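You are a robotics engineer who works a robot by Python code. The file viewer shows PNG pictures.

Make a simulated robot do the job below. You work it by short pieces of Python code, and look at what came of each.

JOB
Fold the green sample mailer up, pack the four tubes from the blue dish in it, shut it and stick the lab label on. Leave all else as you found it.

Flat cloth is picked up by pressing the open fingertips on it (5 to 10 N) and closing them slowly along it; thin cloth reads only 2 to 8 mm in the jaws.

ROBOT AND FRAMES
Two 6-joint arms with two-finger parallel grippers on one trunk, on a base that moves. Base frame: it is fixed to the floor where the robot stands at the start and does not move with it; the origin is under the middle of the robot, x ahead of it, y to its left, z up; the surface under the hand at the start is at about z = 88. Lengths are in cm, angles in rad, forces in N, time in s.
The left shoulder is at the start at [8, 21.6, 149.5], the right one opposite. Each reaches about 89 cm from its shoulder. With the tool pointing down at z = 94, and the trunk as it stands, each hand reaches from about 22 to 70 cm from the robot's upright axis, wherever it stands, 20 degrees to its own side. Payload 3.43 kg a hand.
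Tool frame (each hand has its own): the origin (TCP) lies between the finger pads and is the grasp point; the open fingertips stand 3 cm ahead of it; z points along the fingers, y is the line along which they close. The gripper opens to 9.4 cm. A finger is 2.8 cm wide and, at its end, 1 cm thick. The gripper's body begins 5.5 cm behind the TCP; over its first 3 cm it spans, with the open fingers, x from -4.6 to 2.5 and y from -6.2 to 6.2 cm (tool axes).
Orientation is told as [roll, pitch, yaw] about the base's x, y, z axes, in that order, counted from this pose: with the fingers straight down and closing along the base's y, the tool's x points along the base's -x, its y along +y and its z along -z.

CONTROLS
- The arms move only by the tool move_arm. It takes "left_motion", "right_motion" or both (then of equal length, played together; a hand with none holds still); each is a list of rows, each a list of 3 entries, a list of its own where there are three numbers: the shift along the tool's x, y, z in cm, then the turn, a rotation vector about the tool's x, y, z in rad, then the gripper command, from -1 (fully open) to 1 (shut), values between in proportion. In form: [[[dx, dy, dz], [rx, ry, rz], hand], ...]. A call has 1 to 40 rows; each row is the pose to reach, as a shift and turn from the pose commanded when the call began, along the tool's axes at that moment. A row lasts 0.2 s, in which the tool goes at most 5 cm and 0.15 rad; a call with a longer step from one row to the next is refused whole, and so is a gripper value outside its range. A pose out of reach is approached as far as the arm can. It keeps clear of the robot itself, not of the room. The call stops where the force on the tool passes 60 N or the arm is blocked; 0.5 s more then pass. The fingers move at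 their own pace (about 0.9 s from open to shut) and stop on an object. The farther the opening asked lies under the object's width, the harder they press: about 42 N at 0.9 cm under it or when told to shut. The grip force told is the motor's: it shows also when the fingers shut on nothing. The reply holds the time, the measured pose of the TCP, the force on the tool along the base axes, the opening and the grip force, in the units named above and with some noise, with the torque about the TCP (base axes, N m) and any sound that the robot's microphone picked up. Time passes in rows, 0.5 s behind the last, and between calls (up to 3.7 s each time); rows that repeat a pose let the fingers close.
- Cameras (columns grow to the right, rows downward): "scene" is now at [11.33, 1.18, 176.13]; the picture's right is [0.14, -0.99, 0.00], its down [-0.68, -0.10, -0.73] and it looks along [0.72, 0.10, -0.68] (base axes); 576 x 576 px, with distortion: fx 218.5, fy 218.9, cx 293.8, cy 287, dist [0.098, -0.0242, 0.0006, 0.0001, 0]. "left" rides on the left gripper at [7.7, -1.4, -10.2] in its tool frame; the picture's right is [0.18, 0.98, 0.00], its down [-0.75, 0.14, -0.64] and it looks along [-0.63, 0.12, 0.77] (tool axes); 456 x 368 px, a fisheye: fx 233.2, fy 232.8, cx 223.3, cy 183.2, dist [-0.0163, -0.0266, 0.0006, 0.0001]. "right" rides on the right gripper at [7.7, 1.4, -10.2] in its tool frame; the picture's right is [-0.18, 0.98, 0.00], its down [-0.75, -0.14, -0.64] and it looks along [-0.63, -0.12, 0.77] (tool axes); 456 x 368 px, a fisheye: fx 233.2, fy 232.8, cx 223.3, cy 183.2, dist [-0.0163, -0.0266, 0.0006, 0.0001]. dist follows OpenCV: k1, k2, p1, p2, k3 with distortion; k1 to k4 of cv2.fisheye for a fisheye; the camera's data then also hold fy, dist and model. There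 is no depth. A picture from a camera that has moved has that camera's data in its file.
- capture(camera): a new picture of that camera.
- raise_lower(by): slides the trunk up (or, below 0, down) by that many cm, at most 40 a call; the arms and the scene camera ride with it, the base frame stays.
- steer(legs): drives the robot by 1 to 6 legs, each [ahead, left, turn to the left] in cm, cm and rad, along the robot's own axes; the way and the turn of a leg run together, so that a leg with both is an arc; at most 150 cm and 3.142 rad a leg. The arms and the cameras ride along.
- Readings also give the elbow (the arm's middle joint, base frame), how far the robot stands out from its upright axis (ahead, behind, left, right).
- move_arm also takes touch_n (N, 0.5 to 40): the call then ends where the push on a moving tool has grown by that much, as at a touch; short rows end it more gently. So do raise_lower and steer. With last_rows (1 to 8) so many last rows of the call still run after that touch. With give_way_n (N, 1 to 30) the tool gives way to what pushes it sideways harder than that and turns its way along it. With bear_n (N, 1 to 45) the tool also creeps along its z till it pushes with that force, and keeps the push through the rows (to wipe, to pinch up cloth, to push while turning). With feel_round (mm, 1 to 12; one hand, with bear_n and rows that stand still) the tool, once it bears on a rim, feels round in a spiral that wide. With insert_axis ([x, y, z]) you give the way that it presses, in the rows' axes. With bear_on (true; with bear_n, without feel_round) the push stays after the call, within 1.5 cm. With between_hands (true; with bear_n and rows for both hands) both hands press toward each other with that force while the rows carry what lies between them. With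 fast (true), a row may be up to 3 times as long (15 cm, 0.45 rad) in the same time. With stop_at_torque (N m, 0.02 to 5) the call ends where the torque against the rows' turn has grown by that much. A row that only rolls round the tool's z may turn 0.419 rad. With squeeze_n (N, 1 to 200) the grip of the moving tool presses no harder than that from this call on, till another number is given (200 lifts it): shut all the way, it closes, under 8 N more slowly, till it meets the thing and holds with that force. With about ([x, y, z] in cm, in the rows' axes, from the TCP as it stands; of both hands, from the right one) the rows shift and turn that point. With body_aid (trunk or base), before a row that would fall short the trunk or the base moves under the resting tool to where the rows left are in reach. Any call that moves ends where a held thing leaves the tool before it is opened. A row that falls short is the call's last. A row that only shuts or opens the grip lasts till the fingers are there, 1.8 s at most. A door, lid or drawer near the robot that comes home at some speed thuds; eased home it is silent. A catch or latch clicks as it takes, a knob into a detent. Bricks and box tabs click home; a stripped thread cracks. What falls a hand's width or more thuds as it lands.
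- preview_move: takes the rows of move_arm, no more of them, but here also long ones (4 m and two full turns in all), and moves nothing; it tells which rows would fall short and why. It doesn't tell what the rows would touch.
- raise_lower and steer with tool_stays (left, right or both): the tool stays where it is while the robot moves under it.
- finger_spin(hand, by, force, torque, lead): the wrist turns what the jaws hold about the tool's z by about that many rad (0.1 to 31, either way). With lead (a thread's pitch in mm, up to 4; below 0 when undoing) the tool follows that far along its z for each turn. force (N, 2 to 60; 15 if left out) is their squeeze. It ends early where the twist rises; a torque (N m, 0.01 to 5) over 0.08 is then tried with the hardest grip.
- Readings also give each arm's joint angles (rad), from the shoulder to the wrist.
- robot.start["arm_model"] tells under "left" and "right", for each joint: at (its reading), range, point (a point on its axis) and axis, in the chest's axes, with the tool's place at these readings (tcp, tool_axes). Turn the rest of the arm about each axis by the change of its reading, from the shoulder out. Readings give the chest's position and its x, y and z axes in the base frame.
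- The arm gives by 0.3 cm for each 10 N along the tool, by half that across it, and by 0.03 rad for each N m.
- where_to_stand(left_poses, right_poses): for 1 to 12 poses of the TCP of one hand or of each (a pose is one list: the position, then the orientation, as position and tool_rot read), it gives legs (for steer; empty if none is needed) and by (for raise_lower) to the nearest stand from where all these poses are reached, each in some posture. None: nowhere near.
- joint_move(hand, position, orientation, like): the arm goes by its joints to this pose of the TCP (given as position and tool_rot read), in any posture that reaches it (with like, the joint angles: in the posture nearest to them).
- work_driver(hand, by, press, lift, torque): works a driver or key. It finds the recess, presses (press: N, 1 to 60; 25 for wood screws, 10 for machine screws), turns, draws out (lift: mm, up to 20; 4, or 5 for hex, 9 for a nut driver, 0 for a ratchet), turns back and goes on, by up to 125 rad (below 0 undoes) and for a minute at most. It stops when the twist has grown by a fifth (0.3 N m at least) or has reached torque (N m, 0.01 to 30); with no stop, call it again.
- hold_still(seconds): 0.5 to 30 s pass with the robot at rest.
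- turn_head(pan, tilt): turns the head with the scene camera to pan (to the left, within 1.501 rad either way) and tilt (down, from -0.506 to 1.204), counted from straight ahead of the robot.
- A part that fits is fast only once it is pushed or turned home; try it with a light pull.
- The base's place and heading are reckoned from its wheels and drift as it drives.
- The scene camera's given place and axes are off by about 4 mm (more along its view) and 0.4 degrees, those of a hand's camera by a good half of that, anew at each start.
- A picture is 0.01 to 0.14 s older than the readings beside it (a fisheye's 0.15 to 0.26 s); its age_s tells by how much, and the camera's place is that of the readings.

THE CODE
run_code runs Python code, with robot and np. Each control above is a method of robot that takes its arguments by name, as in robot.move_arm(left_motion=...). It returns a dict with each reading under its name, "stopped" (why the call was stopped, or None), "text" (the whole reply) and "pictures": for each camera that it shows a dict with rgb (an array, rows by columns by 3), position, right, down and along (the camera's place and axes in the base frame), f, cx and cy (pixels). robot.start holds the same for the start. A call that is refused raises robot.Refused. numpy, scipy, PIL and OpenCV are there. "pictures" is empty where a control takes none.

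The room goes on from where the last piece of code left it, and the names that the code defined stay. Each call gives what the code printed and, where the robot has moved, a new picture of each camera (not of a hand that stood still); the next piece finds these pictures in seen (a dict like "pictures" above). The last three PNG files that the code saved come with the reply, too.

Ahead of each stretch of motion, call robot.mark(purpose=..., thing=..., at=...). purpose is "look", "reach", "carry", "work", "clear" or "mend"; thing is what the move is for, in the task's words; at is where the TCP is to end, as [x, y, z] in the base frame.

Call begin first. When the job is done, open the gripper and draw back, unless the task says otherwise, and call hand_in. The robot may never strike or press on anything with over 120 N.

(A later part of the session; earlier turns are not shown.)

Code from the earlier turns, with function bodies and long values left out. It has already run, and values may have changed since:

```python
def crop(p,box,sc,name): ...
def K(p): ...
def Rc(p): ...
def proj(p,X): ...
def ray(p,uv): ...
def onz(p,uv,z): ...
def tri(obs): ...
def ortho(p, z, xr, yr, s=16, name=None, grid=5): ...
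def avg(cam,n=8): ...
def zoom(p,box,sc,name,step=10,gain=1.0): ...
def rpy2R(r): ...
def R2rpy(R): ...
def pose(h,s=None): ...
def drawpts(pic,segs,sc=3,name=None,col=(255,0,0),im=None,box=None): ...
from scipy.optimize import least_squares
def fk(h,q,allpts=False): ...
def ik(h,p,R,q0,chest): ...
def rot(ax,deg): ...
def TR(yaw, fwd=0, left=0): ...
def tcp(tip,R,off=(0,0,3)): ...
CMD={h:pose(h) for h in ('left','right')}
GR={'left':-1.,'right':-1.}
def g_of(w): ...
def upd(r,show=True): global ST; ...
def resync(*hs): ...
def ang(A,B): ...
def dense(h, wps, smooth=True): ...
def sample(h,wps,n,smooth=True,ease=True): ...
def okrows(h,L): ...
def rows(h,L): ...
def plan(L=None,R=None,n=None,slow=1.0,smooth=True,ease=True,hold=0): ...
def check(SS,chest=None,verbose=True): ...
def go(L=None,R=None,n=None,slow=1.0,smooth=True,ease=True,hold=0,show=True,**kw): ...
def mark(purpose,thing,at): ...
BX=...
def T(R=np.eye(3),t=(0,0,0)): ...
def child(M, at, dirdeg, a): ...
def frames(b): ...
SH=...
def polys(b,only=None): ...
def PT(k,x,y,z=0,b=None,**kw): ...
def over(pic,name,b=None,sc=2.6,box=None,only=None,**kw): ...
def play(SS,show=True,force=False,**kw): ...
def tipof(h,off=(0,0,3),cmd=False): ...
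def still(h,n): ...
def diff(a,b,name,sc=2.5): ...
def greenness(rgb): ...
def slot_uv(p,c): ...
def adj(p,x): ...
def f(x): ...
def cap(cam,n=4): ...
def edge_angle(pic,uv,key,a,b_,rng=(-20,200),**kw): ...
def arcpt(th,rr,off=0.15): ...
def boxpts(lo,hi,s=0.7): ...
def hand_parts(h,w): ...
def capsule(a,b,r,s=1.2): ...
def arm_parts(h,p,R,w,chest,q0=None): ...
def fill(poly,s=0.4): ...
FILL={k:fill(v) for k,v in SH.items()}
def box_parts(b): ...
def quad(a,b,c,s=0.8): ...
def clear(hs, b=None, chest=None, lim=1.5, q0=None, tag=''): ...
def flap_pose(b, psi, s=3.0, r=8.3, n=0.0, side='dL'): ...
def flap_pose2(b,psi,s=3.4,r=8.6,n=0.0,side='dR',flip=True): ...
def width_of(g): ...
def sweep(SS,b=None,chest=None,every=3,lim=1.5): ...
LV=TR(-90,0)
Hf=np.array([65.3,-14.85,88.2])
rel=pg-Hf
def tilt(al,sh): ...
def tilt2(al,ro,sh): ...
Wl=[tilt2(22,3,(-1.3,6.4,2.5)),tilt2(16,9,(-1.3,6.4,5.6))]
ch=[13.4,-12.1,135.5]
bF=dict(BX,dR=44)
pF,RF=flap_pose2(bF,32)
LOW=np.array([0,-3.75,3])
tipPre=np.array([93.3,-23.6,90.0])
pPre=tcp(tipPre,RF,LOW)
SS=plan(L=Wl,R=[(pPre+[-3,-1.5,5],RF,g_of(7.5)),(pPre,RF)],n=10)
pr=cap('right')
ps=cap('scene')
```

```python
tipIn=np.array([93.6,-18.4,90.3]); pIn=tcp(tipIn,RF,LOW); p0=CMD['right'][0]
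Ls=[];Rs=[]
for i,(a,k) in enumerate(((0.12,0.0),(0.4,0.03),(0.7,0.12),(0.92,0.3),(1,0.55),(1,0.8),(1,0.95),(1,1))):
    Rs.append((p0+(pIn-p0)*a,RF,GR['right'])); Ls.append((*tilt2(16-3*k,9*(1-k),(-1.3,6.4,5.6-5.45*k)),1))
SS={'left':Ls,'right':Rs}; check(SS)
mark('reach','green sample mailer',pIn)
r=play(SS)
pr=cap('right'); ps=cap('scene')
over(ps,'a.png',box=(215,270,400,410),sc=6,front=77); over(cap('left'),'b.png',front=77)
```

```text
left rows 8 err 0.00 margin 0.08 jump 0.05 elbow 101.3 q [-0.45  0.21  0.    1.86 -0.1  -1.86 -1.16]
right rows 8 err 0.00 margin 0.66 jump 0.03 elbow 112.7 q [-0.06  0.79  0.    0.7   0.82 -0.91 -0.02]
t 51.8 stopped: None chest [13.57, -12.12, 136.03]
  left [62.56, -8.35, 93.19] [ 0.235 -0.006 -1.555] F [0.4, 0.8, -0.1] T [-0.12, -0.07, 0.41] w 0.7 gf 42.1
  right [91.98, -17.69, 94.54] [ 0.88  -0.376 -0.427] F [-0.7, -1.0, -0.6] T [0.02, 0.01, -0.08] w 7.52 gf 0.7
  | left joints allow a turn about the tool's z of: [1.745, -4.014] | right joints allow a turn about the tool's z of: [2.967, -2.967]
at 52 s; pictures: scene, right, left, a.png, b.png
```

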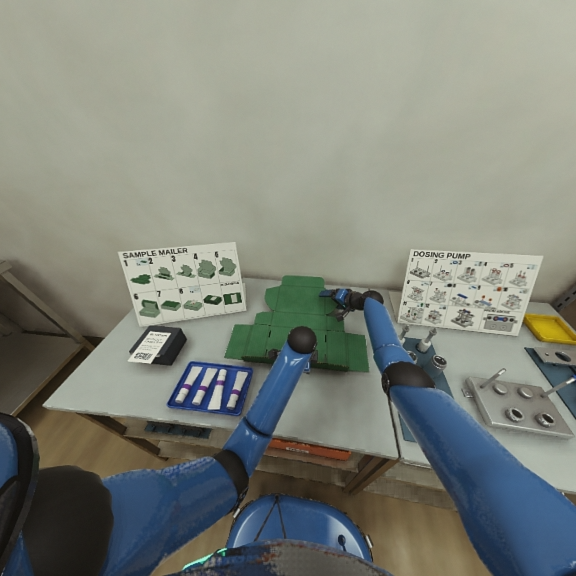

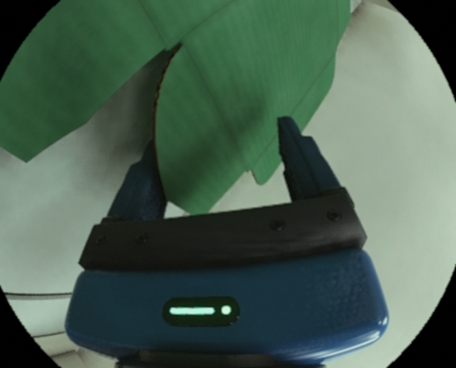

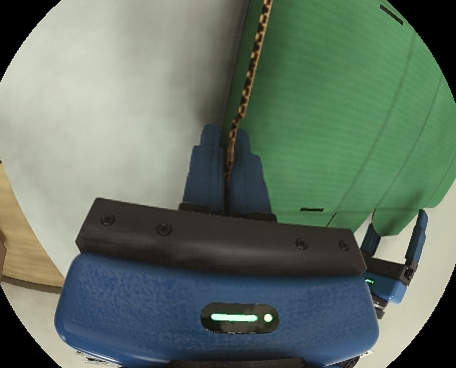

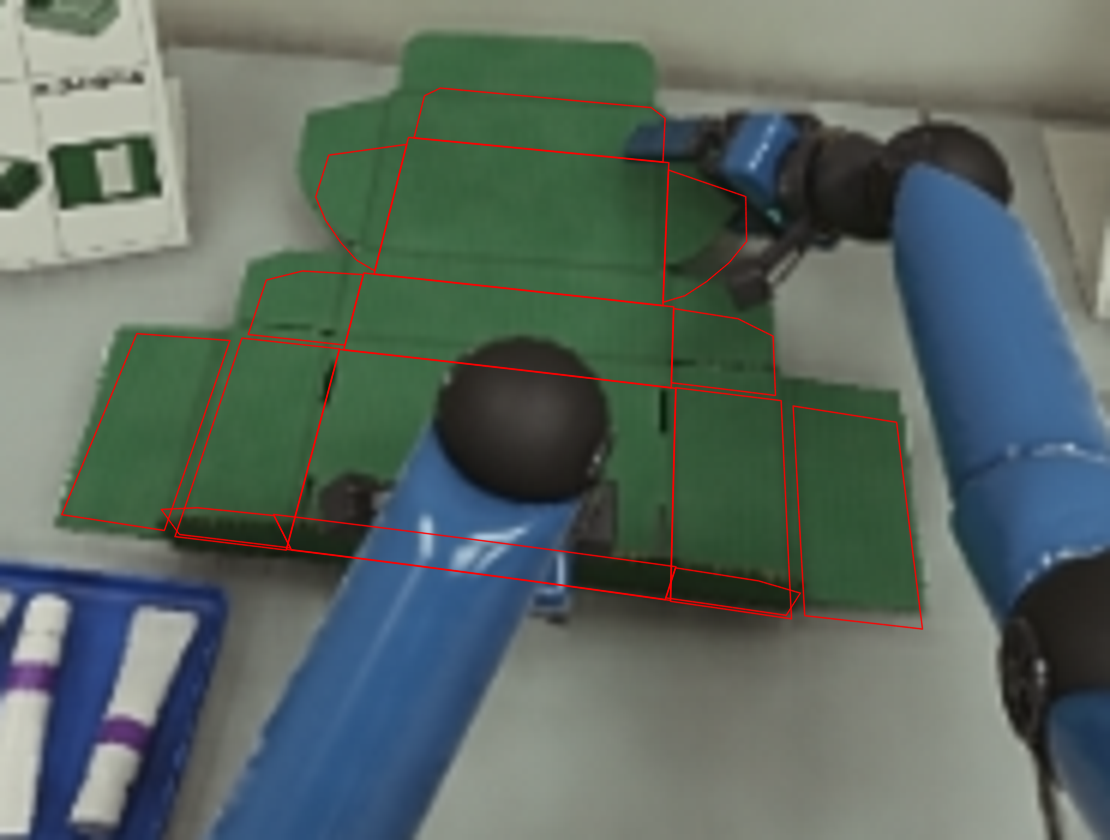

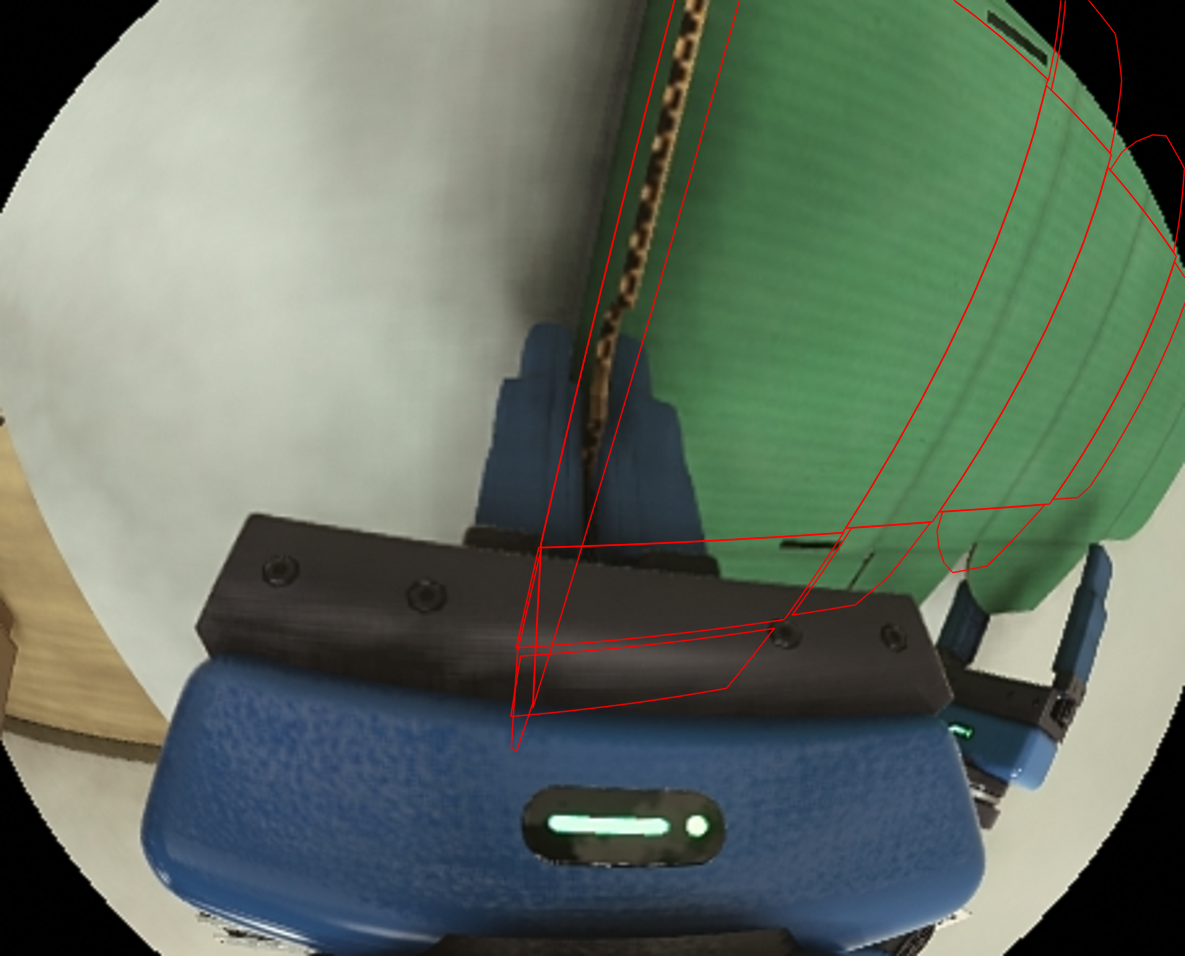

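```python
pl,Rl=CMD['left']; LH=TR(-90,14); g3=g_of(3)
tipH=np.array([69.3,-8.6,90.2])
W=[(pl-Rl[:,2]*0.3,Rl,g3),(pl-Rl[:,2]*3.5,TR(-90,16),g3),(tcp([62.6,-8.5,96.6],TR(-90,19)),TR(-90,19),0.6),(tcp([66.8,-8.5,96.4],TR(-90,17)),TR(-90,17),1),(tcp(tipH,LH),LH,1)]
SS=plan(L=W,n=11); SS['left']=[(pl,Rl,g3)]*2+SS['left']; check(SS)
mark('reach','green sample mailer',tcp(tipH,LH))
r=play(SS)
mark('work','green sample mailer',tcp(tipH,LH)+[0.4,0,-1.6])
r=play(still('left',8),bear_n=35,bear_on=True)
pr=cap('right'); ps=cap('scene'); pl_=cap('left')
over(ps,'a.png',box=(215,270,400,410),sc=6,back=15); over(pl_,'b.png',back=15); over(pr,'c.png',back=15,dR=20)
```

```text
left rows 13 err 0.00 margin 0.04 jump 0.11 elbow 101.3 q [-0.4   0.33  0.    1.67 -0.1  -1.78 -1.2 ]
t 56.1 stopped: None chest [13.57, -12.14, 136.03]
  left [68.48, -8.62, 92.89] [ 0.245  0.004 -1.566] F [-0.1, -0.6, -0.5] T [-0.02, 0.0, -0.02] w 0.0 gf 32.3
  right [91.99, -17.68, 94.56] [ 0.88  -0.376 -0.426] F [1.2, -0.6, -1.0] T [-0.05, 0.02, 0.01] w 7.51 gf 0.0
  | left joints allow a turn about the tool's z of: [1.745, -4.189]
t 58.0 stopped: None chest [12.9, -12.08, 136.0]
  left [68.93, -8.43, 91.22] [ 2.530e-01  1.000e-03 -1.566e+00] F [-10.8, 3.2, 32.6] T [0.08, 0.3, 0.04] w 0.0 gf 32.5
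  right [91.54, -17.73, 94.84] [ 0.885 -0.384 -0.424] F [1.0, -0.8, -1.3] T [-0.02, -0.07, 0.02] w 7.52 gf 1.2
  | left joints allow a turn about the tool's z of: [1.745, -4.189]
at 58 s; pictures: scene, right, left, a.png, b.png, c.png
```

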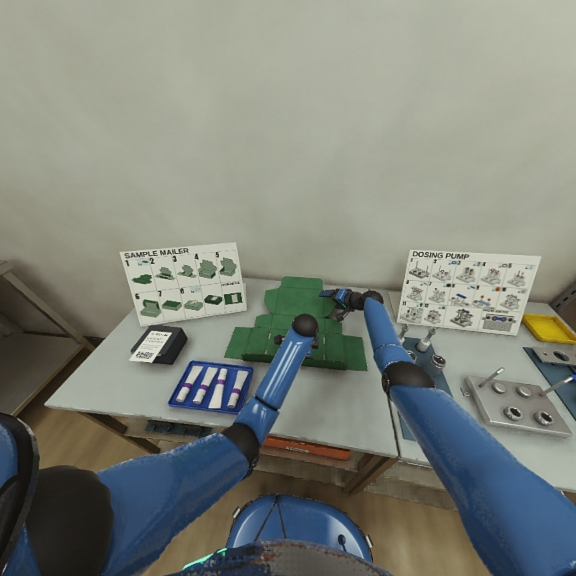

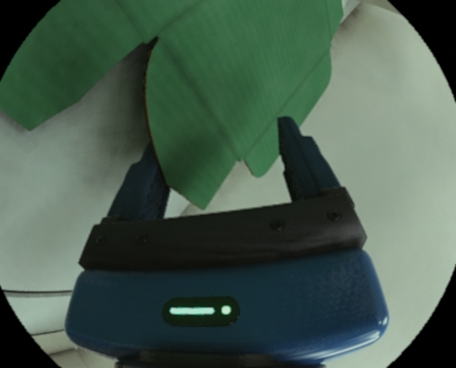

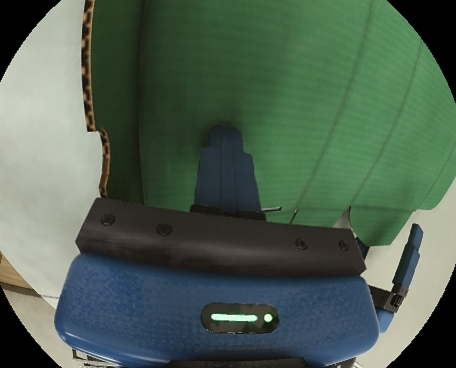

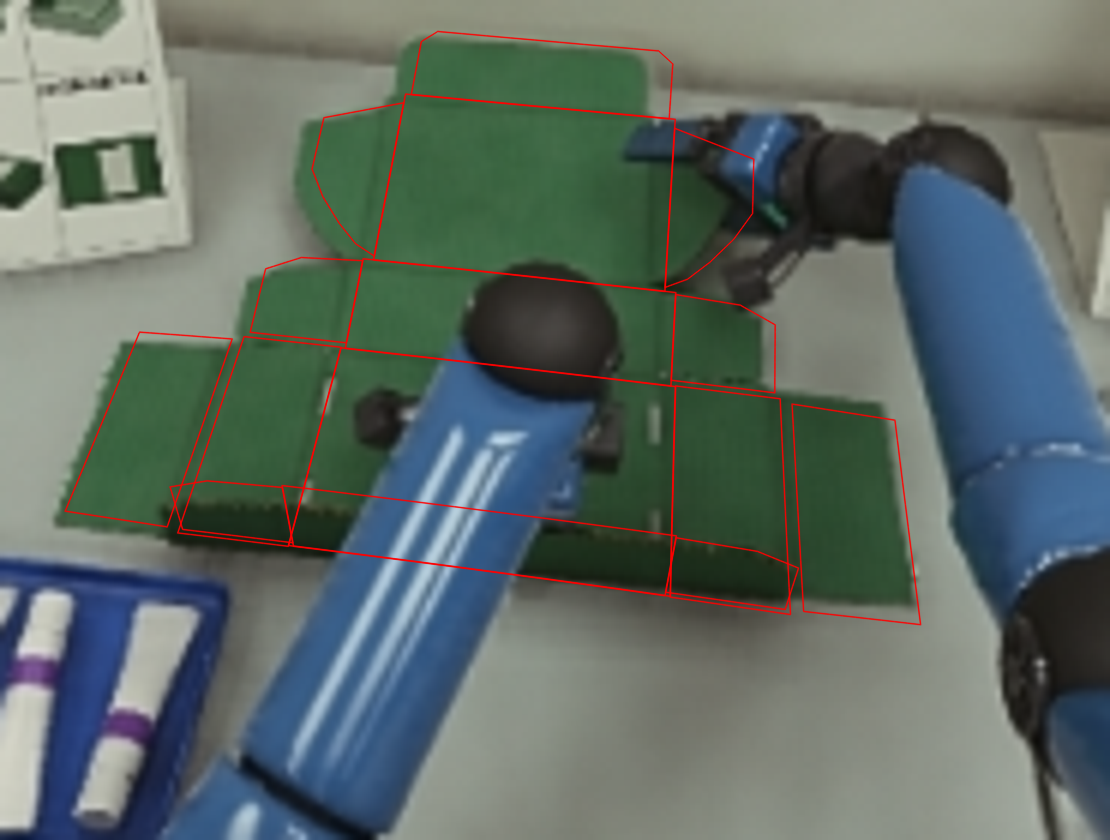

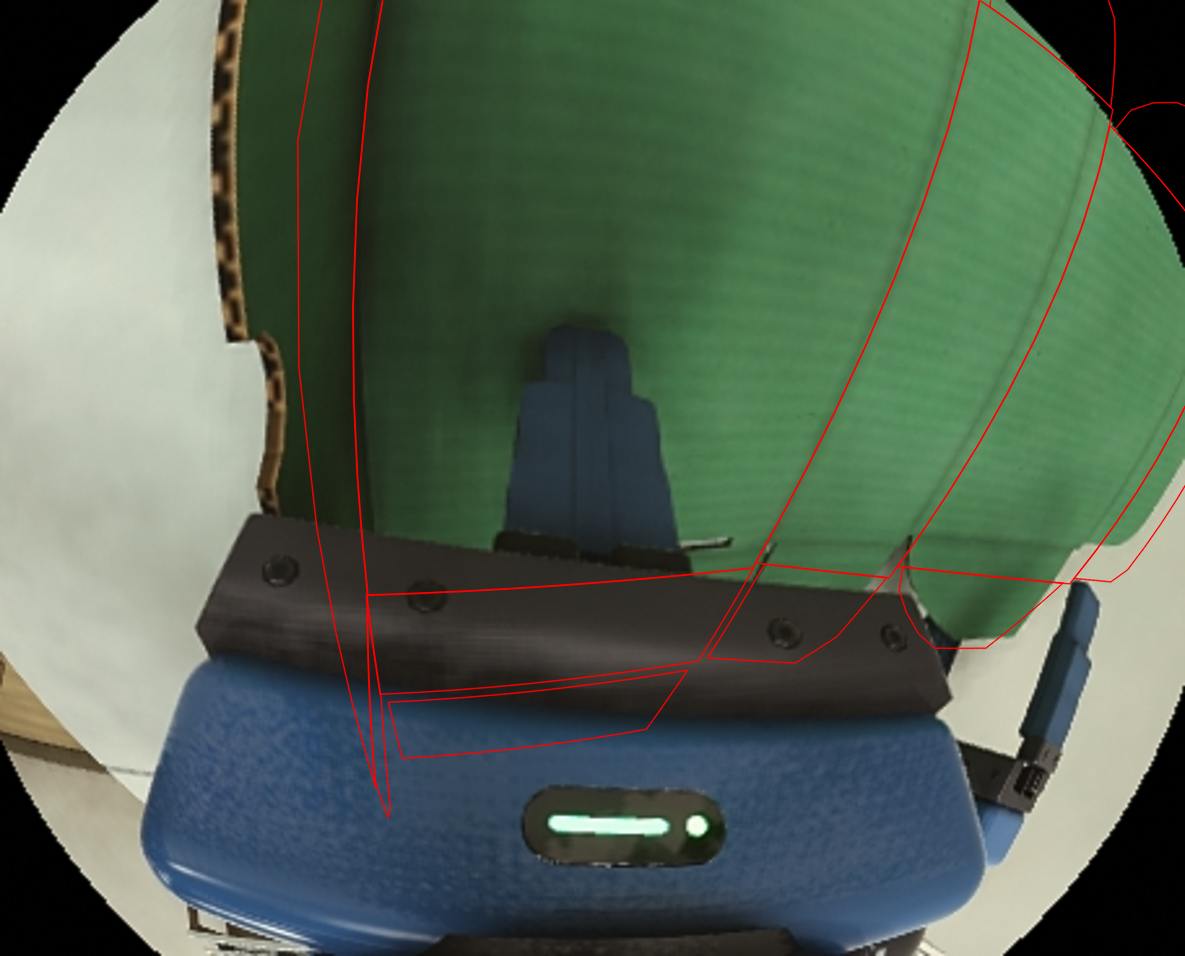

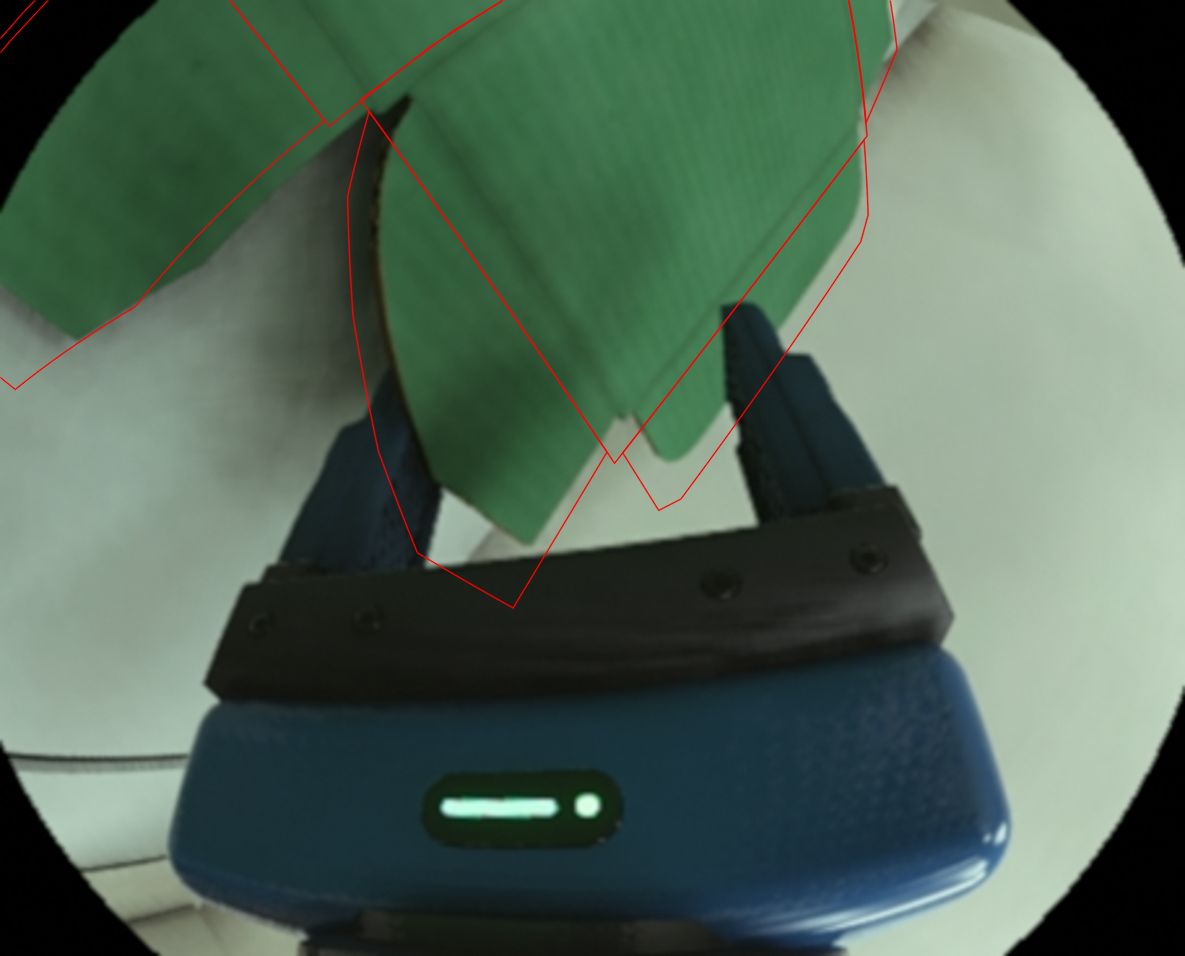

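```python
def Z(X,Y,sc=2.6,o=(0,0)): return (o[0]+(X+.5)/sc-.5,o[1]+(Y+.5)/sc-.5)
def fit(obs,keys,prior=None,b0=None,apply=True):
    b0=dict(b0 or BX); pics=[]
    for o in obs:
        if not any(o[0] is p for p in pics): pics.append(o[0])
    idx=[[i for i,p in enumerate(pics) if p is o[0]][0] for o in obs]
    def f(x):
        b=dict(b0,**dict(zip(keys,x[:len(keys)]))); F=frames(b); off=x[len(keys):].reshape(-1,3); e=[]
        for o,i in zip(obs,idx):
            sg=0.5 if o[0]['model']!='fisheye' else 2.0
            P_=lambda a:(F[o[2]]@np.array([a[0],a[1],a[2] if len(a)>2 else 0,1.]))[:3]-off[i]
            if len(o)==4: e+=list((proj(o[0],P_(o[3]))-o[1])/sg)
            else:
                L=proj(o[0],np.linspace(P_(o[3]),P_(o[4]),80)); d=np.linalg.norm(L-o[1],axis=1); k=min(max(np.argmin(d),0),78)
                t=L[k+1]-L[k]; t=t/(np.linalg.norm(t)+1e-9); v=np.array(o[1])-L[k]; e+=[(t[0]*v[1]-t[1]*v[0])/sg]
        pr_=[(x[i]-b0[k])/((prior or {}).get(k,3 if k in 'xy' else 30)) for i,k in enumerate(keys)]
        return np.r_[e,pr_,off.ravel()/0.22]
    s=least_squares(f,np.r_[[b0[k] for k in keys],np.zeros(3*len(pics))],loss='soft_l1')
    res={k:round(float(v),2) for k,v in zip(keys,s.x)}; print(res); print(' res',s.fun[:-len(keys)-3*len(pics)].round(1),'off',s.x[len(keys):].round(2))
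    if apply: BX.update(res)
    return res
zs=lambda X,Y:Z(X,Y,6,(215,270))
obs=[(ps,zs(122,343),'iL',(6.45,-6.75)),(ps,zs(55,523),'iL',(6.45,6.75)),(ps,zs(880,405),'iR',(6.45,6.75)),(ps,zs(914,603),'iR',(6.45,-6.75)),(ps,zs(654,424),'base',(3.77,-10.78)),(ps,zs(305,122),'dL',(5.85,-11.3)),
 (pr,Z(529,545),'dR',(5.85,11.3)),(pr,Z(410,95),'lid',(0.2,-10.3)),(pr,Z(625,417),'lid',(14.1,-10.3)),(pr,Z(205,265),'eBR',(4.4,6.35)),(pr,Z(78,340),'eBR',(6.75,5.2)),(pr,Z(441,487),'dR',(5.85,6.8)),
 (pl_,Z(245,340),'front',(6.8,-1.05)),(pl_,Z(732,541),'base',(5.27,-10.78)),(pl_,Z(910,540),'lid',(0.2,-10.3)),(pl_,Z(1075,549),'lid',(14.1,-10.3)),(pl_,Z(365,300),'base',(-7.25,-11),(-7.25,11)),(pl_,Z(885,250),'base',(7.25,-11),(7.25,11))]
BX.update(back=12,dR=15,front=78)
fit(obs,['x','y','yaw','back','lid','dR','front'])
over(pr,'a.png'); over(pl_,'b.png')
```

```text
{'x': 71.4, 'y': -4.9, 'yaw': 2.06, 'back': 11.87, 'lid': 1.55, 'dR': 16.57, 'front': 82.09}
 res [ 0.6 -0.8 -0.   0.  -0.  -0.2 -0.5  0.7  0.1 -0.6 -0.3  1.  -0.6  0.2
  0.2 -1.1  0.2  0.1 -0.8  0.   0.6  0.4  0.3  0.2 -0.   0.3 -0.4 -0.3
  0.5 -1.   0.7 -0.2  0.5 -2.1] off [ 0.06  0.06 -0.02 -0.08 -0.11  0.17  0.02  0.04  0.41]
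at 58 s; pictures: a.png, b.png
```

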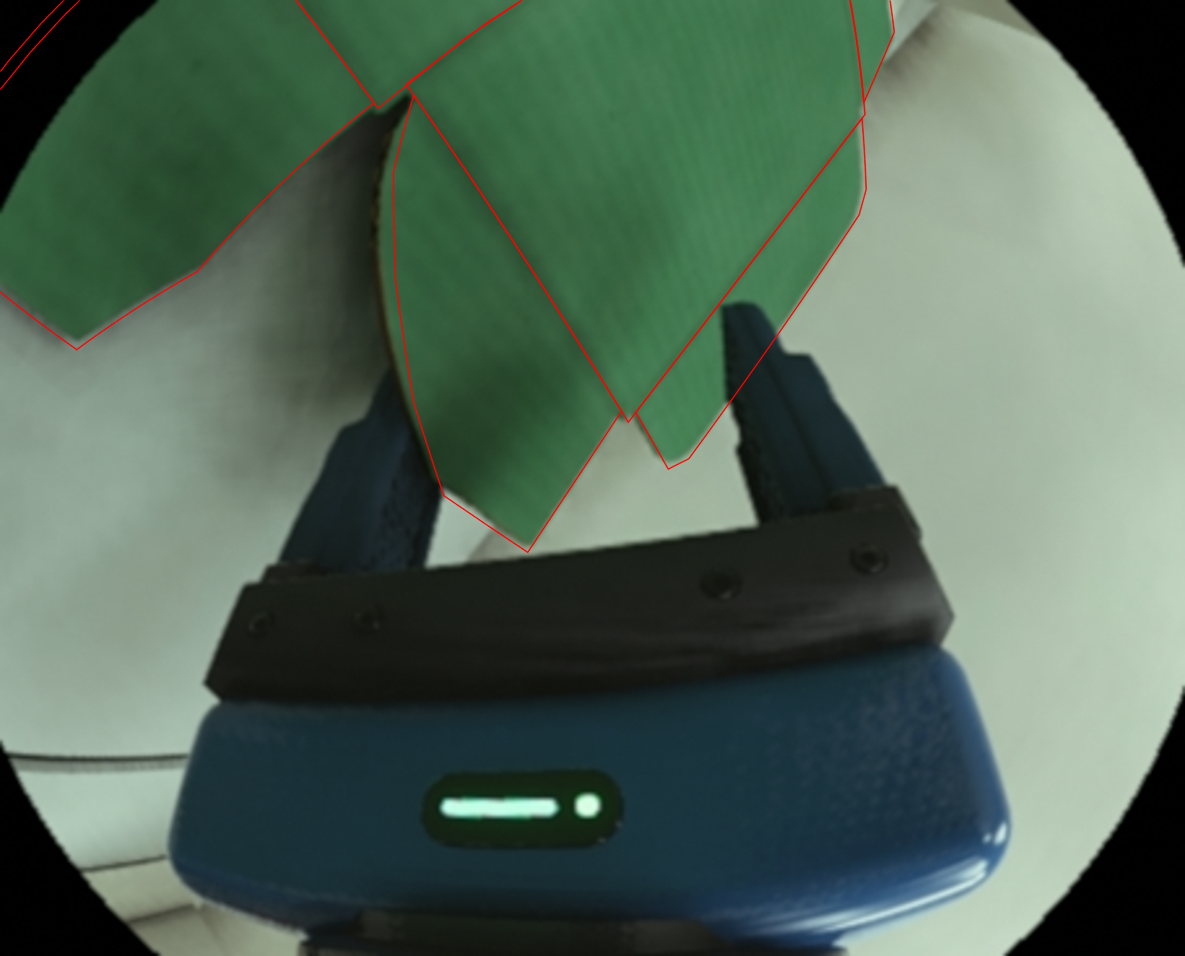

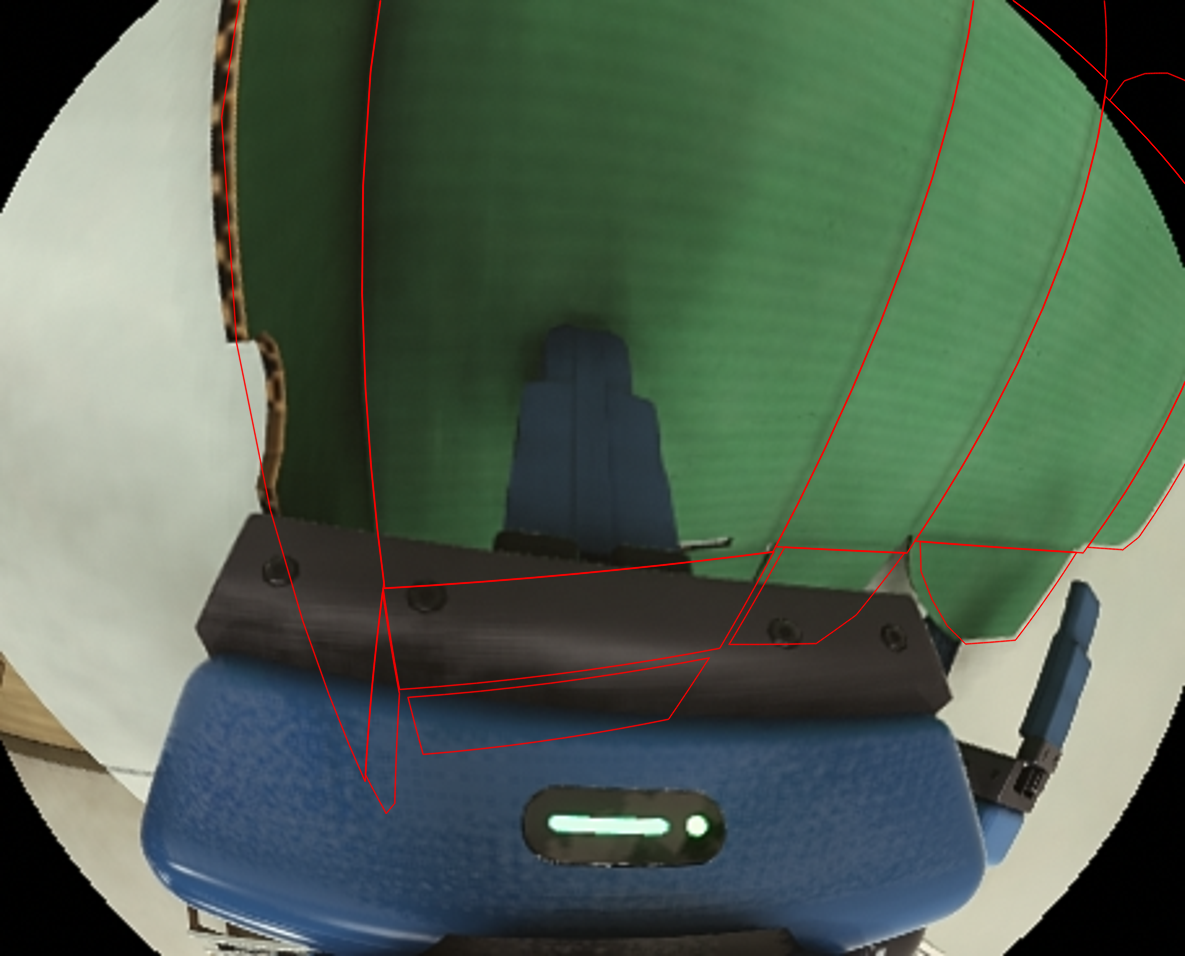

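```python
flap=np.array([(0,0.3),(1.5,0.75),(3,1.9),(4.7,4.2),(5.85,6.8),(5.85,11.3),(0,13.4)]); SH['dR']=flap; SH['dL']=flap*[1,-1]; FILL['dR']=fill(SH['dR']); FILL['dL']=fill(SH['dL'])
resync('right'); p,R=CMD['right']
print('corner in tool',R.T@(PT('dR',5.85,6.8)-p),'far',R.T@(PT('dR',5.85,11.3)-p))
Fi=np.linalg.inv(frames(BX)['dR']); print('lower tip in flap',(Fi@np.r_[tipof('right',LOW),1])[:3])
b=dict(BX,back=22,lid=3,dR=38); p2,R2=flap_pose2(b,30,s=3.5,r=7.6)
print('corner in tool at pinch',R2.T@(PT('dR',5.85,6.8,b=b)-p2), p,p2,np.degrees(ang(R,R2)))
q0=None
SEQ=[(22,25,30,38),(35,40,22,38),(50,56,8,37),(65,70,-10,35),(80,83,-28,32),(92,92,-36,30),(110,96,-36,30),(125,98,-36,30),(136,99,-36,30)]
for th,lam,psi,phi in SEQ:
    b=dict(BX,back=th,lid=lam-th,dR=phi); p_,R_=flap_pose2(b,psi,s=3.5,r=7.6)
    q0=clear({'right':(p_,R_,0.5),'left':(*pose('left'),0)},b,q0=q0,tag=str(th),lim=2)
```

```text
corner in tool [-0.59004286 -3.07147786  0.02443456] far [-4.61788994 -2.22874963  1.84549389]
lower tip in flap [ 3.63171704  7.36351178 -2.14219289]
corner in tool at pinch [-0.48217968  0.14       -1.6351597 ] [ 91.51849023 -17.72540033  94.86664939] [ 90.86943732 -17.89873165  96.09096556] 24.48367611939054
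22 R e0.0 m0.69; L e0.0 m0.30; R.f+/lid 1.0; R.f+/dR 0.3; R.f-/lid 1.0; R.f-/dR 0.3; L.f+/table 0.3; L.f+/base 0.2; L.f-/table 0.1; L.f-/base 0.1; L.body/front 0.4; L.body/R.cam 7.1
35 R e0.0 m0.89; L e0.0 m0.30; R.f+/lid 1.0; R.f+/dR 0.3; R.f-/lid 1.1; R.f-/dR 0.3; L.f+/table 0.3; L.f+/base 0.2; L.f-/table 0.1; L.f-/base 0.1; L.body/front 0.4; L.body/R.cam 7.7
50 R e0.0 m0.97; L e0.0 m0.30; R.f+/lid 1.2; R.f+/dR 0.3; R.f-/lid 1.3; R.f-/dR 0.3; L.f+/table 0.3; L.f+/base 0.2; L.f-/table 0.1; L.f-/base 0.1; L.body/front 0.4
65 R e0.0 m0.77; L e0.0 m0.30; R.f+/lid 1.2; R.f+/dR 0.3; R.f-/lid 1.2; R.f-/dR 0.3; L.f+/table 0.3; L.f+/base 0.2; L.f-/table 0.1; L.f-/base 0.1; L.body/front 0.4
80 R e0.0 m0.59; L e0.0 m0.30; R.f+/lid 1.0; R.f+/dR 0.3; R.f-/lid 1.0; R.f-/dR 0.3; L.f+/table 0.3; L.f+/base 0.2; L.f-/table 0.1; L.f-/base 0.1; L.body/front 0.4; L.body/R.body 7.1
92 R e0.0 m0.55; L e0.0 m0.30; R.f+/lid 1.0; R.f+/dR 0.3; R.f-/lid 1.0; R.f-/dR 0.3; L.f+/table 0.3; L.f+/base 0.2; L.f-/table 0.1; L.f-/base 0.1; L.body/front 0.4; L.body/R.f+ 5.6
110 R e0.0 m0.58; L e0.0 m0.30; R.f+/lid 1.0; R.f+/dR 0.3; R.f-/lid 1.0; R.f-/dR 0.3; L.f+/table 0.3; L.f+/base 0.2; L.f-/table 0.1; L.f-/base 0.1; L.body/front 0.4; L.body/R.f+ 3.5
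125 R e0.0 m0.62; L e0.0 m0.30; R.f+/lid 1.0; R.f+/dR 0.3; R.f-/lid 1.0; R.f-/dR 0.3; L.f+/table 0.3; L.f+/base 0.2; L.f-/table 0.1; L.f-/base 0.1; L.body/front 0.4; L.body/lid 1.8; L.body/R.f+ 2.3
136 R e0.0 m0.64; L e0.0 m0.30; R.f+/lid 1.0; R.f+/dR 0.3; R.f-/lid 1.0; R.f-/dR 0.3; L.f+/table 0.3; L.f+/base 0.2; L.f-/table 0.1; L.f-/base 0.1; L.body/front 0.4; L.body/lid 0.6; L.body/tuck 1.7; L.body/R.f+ 2.3
at 58 s; pictures: none, as the robot has not moved
```

```python
def fpose(th,lam,psi,phi,w=0.7,dr=0):
    b=dict(BX,back=th,lid=lam-th,dR=phi); return flap_pose2(b,psi,s=3.9,r=7.6+dr,n=-0.21+(w-0.7)/2)
W=[(*fpose(20,23,30,38,7.5),g_of(7.5)),(*fpose(24,27,30,38,5),g_of(4.6)),(*fpose(26,29,29,38,2.5),g_of(1.8)),(*fpose(27,30,28,38,0.9),1)]
SS=plan(R=W,n=7,ease=False,hold=3); check(SS)
mark('reach','green sample mailer',W[-1][0])
r=play(SS,squeeze_n=14)
pr=cap('right'); ps=cap('scene'); pl_=cap('left')
over(pr,'a.png',back=27,lid=3,dR=38); over(pl_,'b.png',back=27,lid=3,dR=38)
```

```text
right rows 10 err 0.00 margin 0.78 jump 0.19 elbow 108.5 q [-0.01  0.64  0.    0.82  1.35 -0.82 -0.72]
t 60.8 stopped: None chest [12.96, -12.17, 136.01]
  left [68.98, -8.48, 91.33] [ 0.259  0.003 -1.561] F [-7.1, 3.8, 33.3] T [0.1, 0.19, 0.11] w 0.0 gf 32.7
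  right [90.22, -18.14, 97.23] [ 1.237 -0.762 -0.503] F [1.9, -1.1, -1.1] T [-0.01, 0.0, -0.08] w 4.99 gf 0.8
  | right joints allow a turn about the tool's z of: [3.665, -2.269]
at 64 s; pictures: scene, right, a.png, b.png
```

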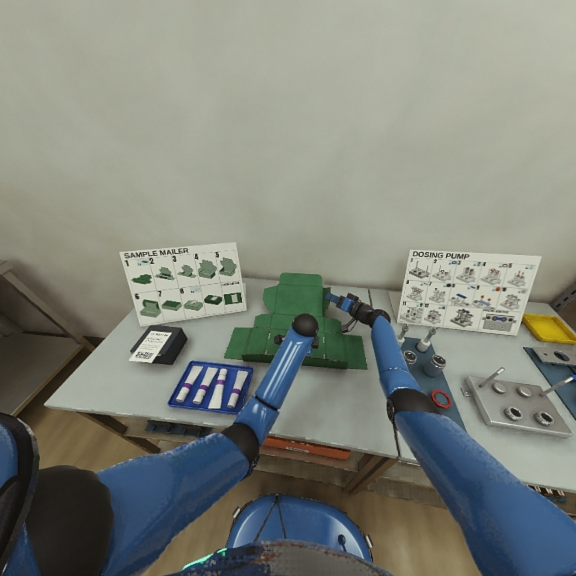

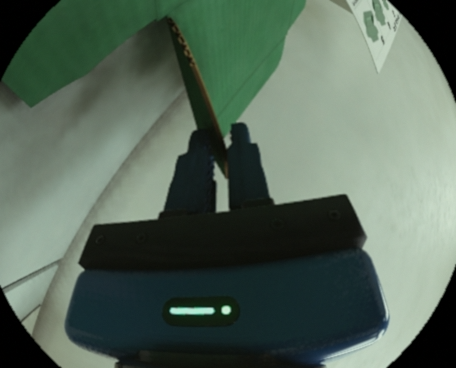

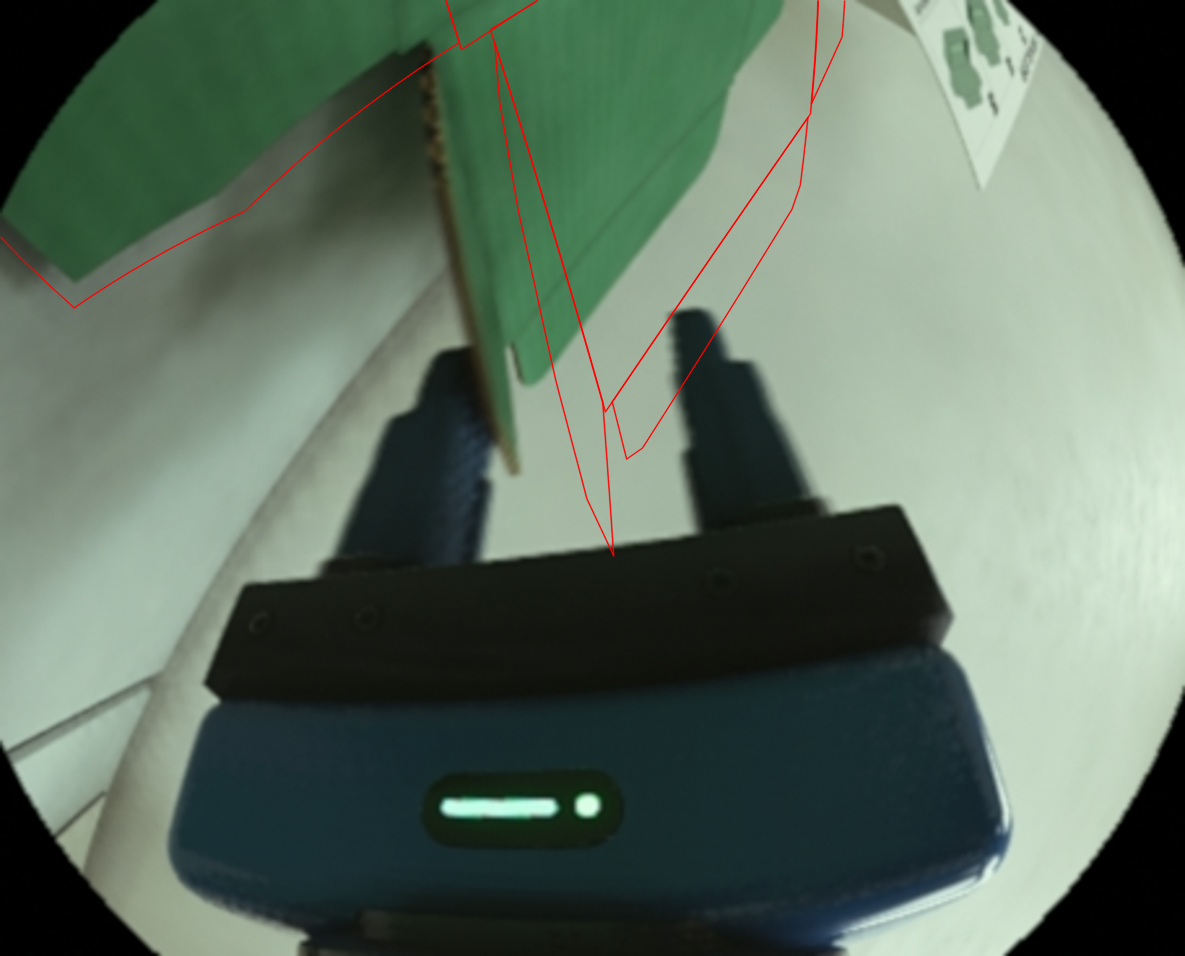

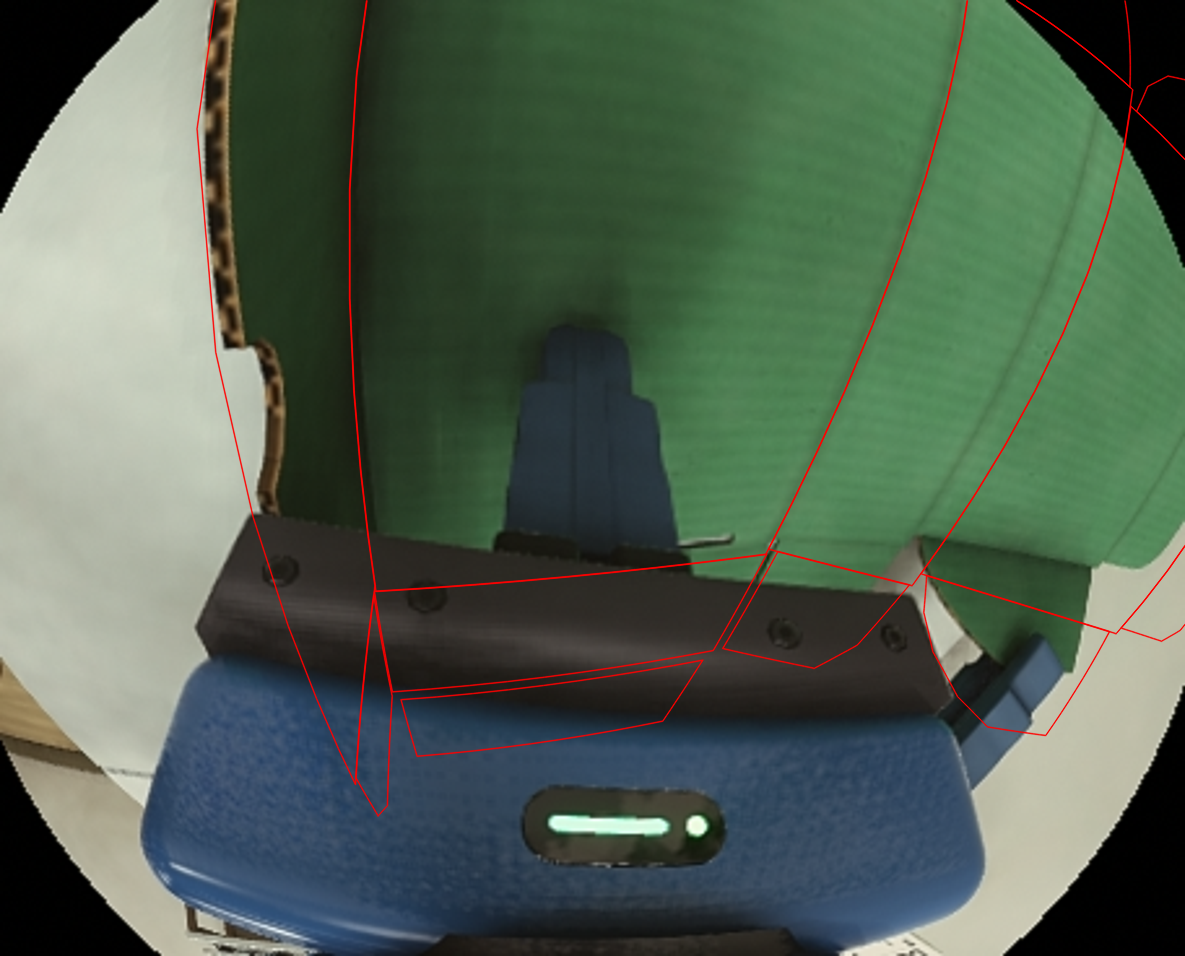

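```python
r=upd(robot.hold_still(seconds=0.5))
pr=cap('right'); ps=cap('scene'); pl_=cap('left')
zoom(pr,(100,0,330,230),4.5,'a.png',gain=1.7); zoom(pl_,(310,170,456,310),7,'b.png',gain=1.3); zoom(ps,(250,260,380,350),8,'c.png',gain=1.3)
```

```text
t 64.1 stopped: None chest [12.91, -12.11, 135.99]
  left [69.01, -8.48, 91.34] [ 0.259  0.005 -1.561] F [-7.3, 6.9, 34.4] T [0.21, 0.18, 0.09] w 0.0 gf 32.5
  right [90.34, -18.59, 97.24] [ 1.226 -0.768 -0.501] F [0.6, -5.9, -0.5] T [-0.33, -0.02, -0.22] w 0.88 gf 15.0
at 64 s; pictures: scene, right, a.png, b.png, c.png
```

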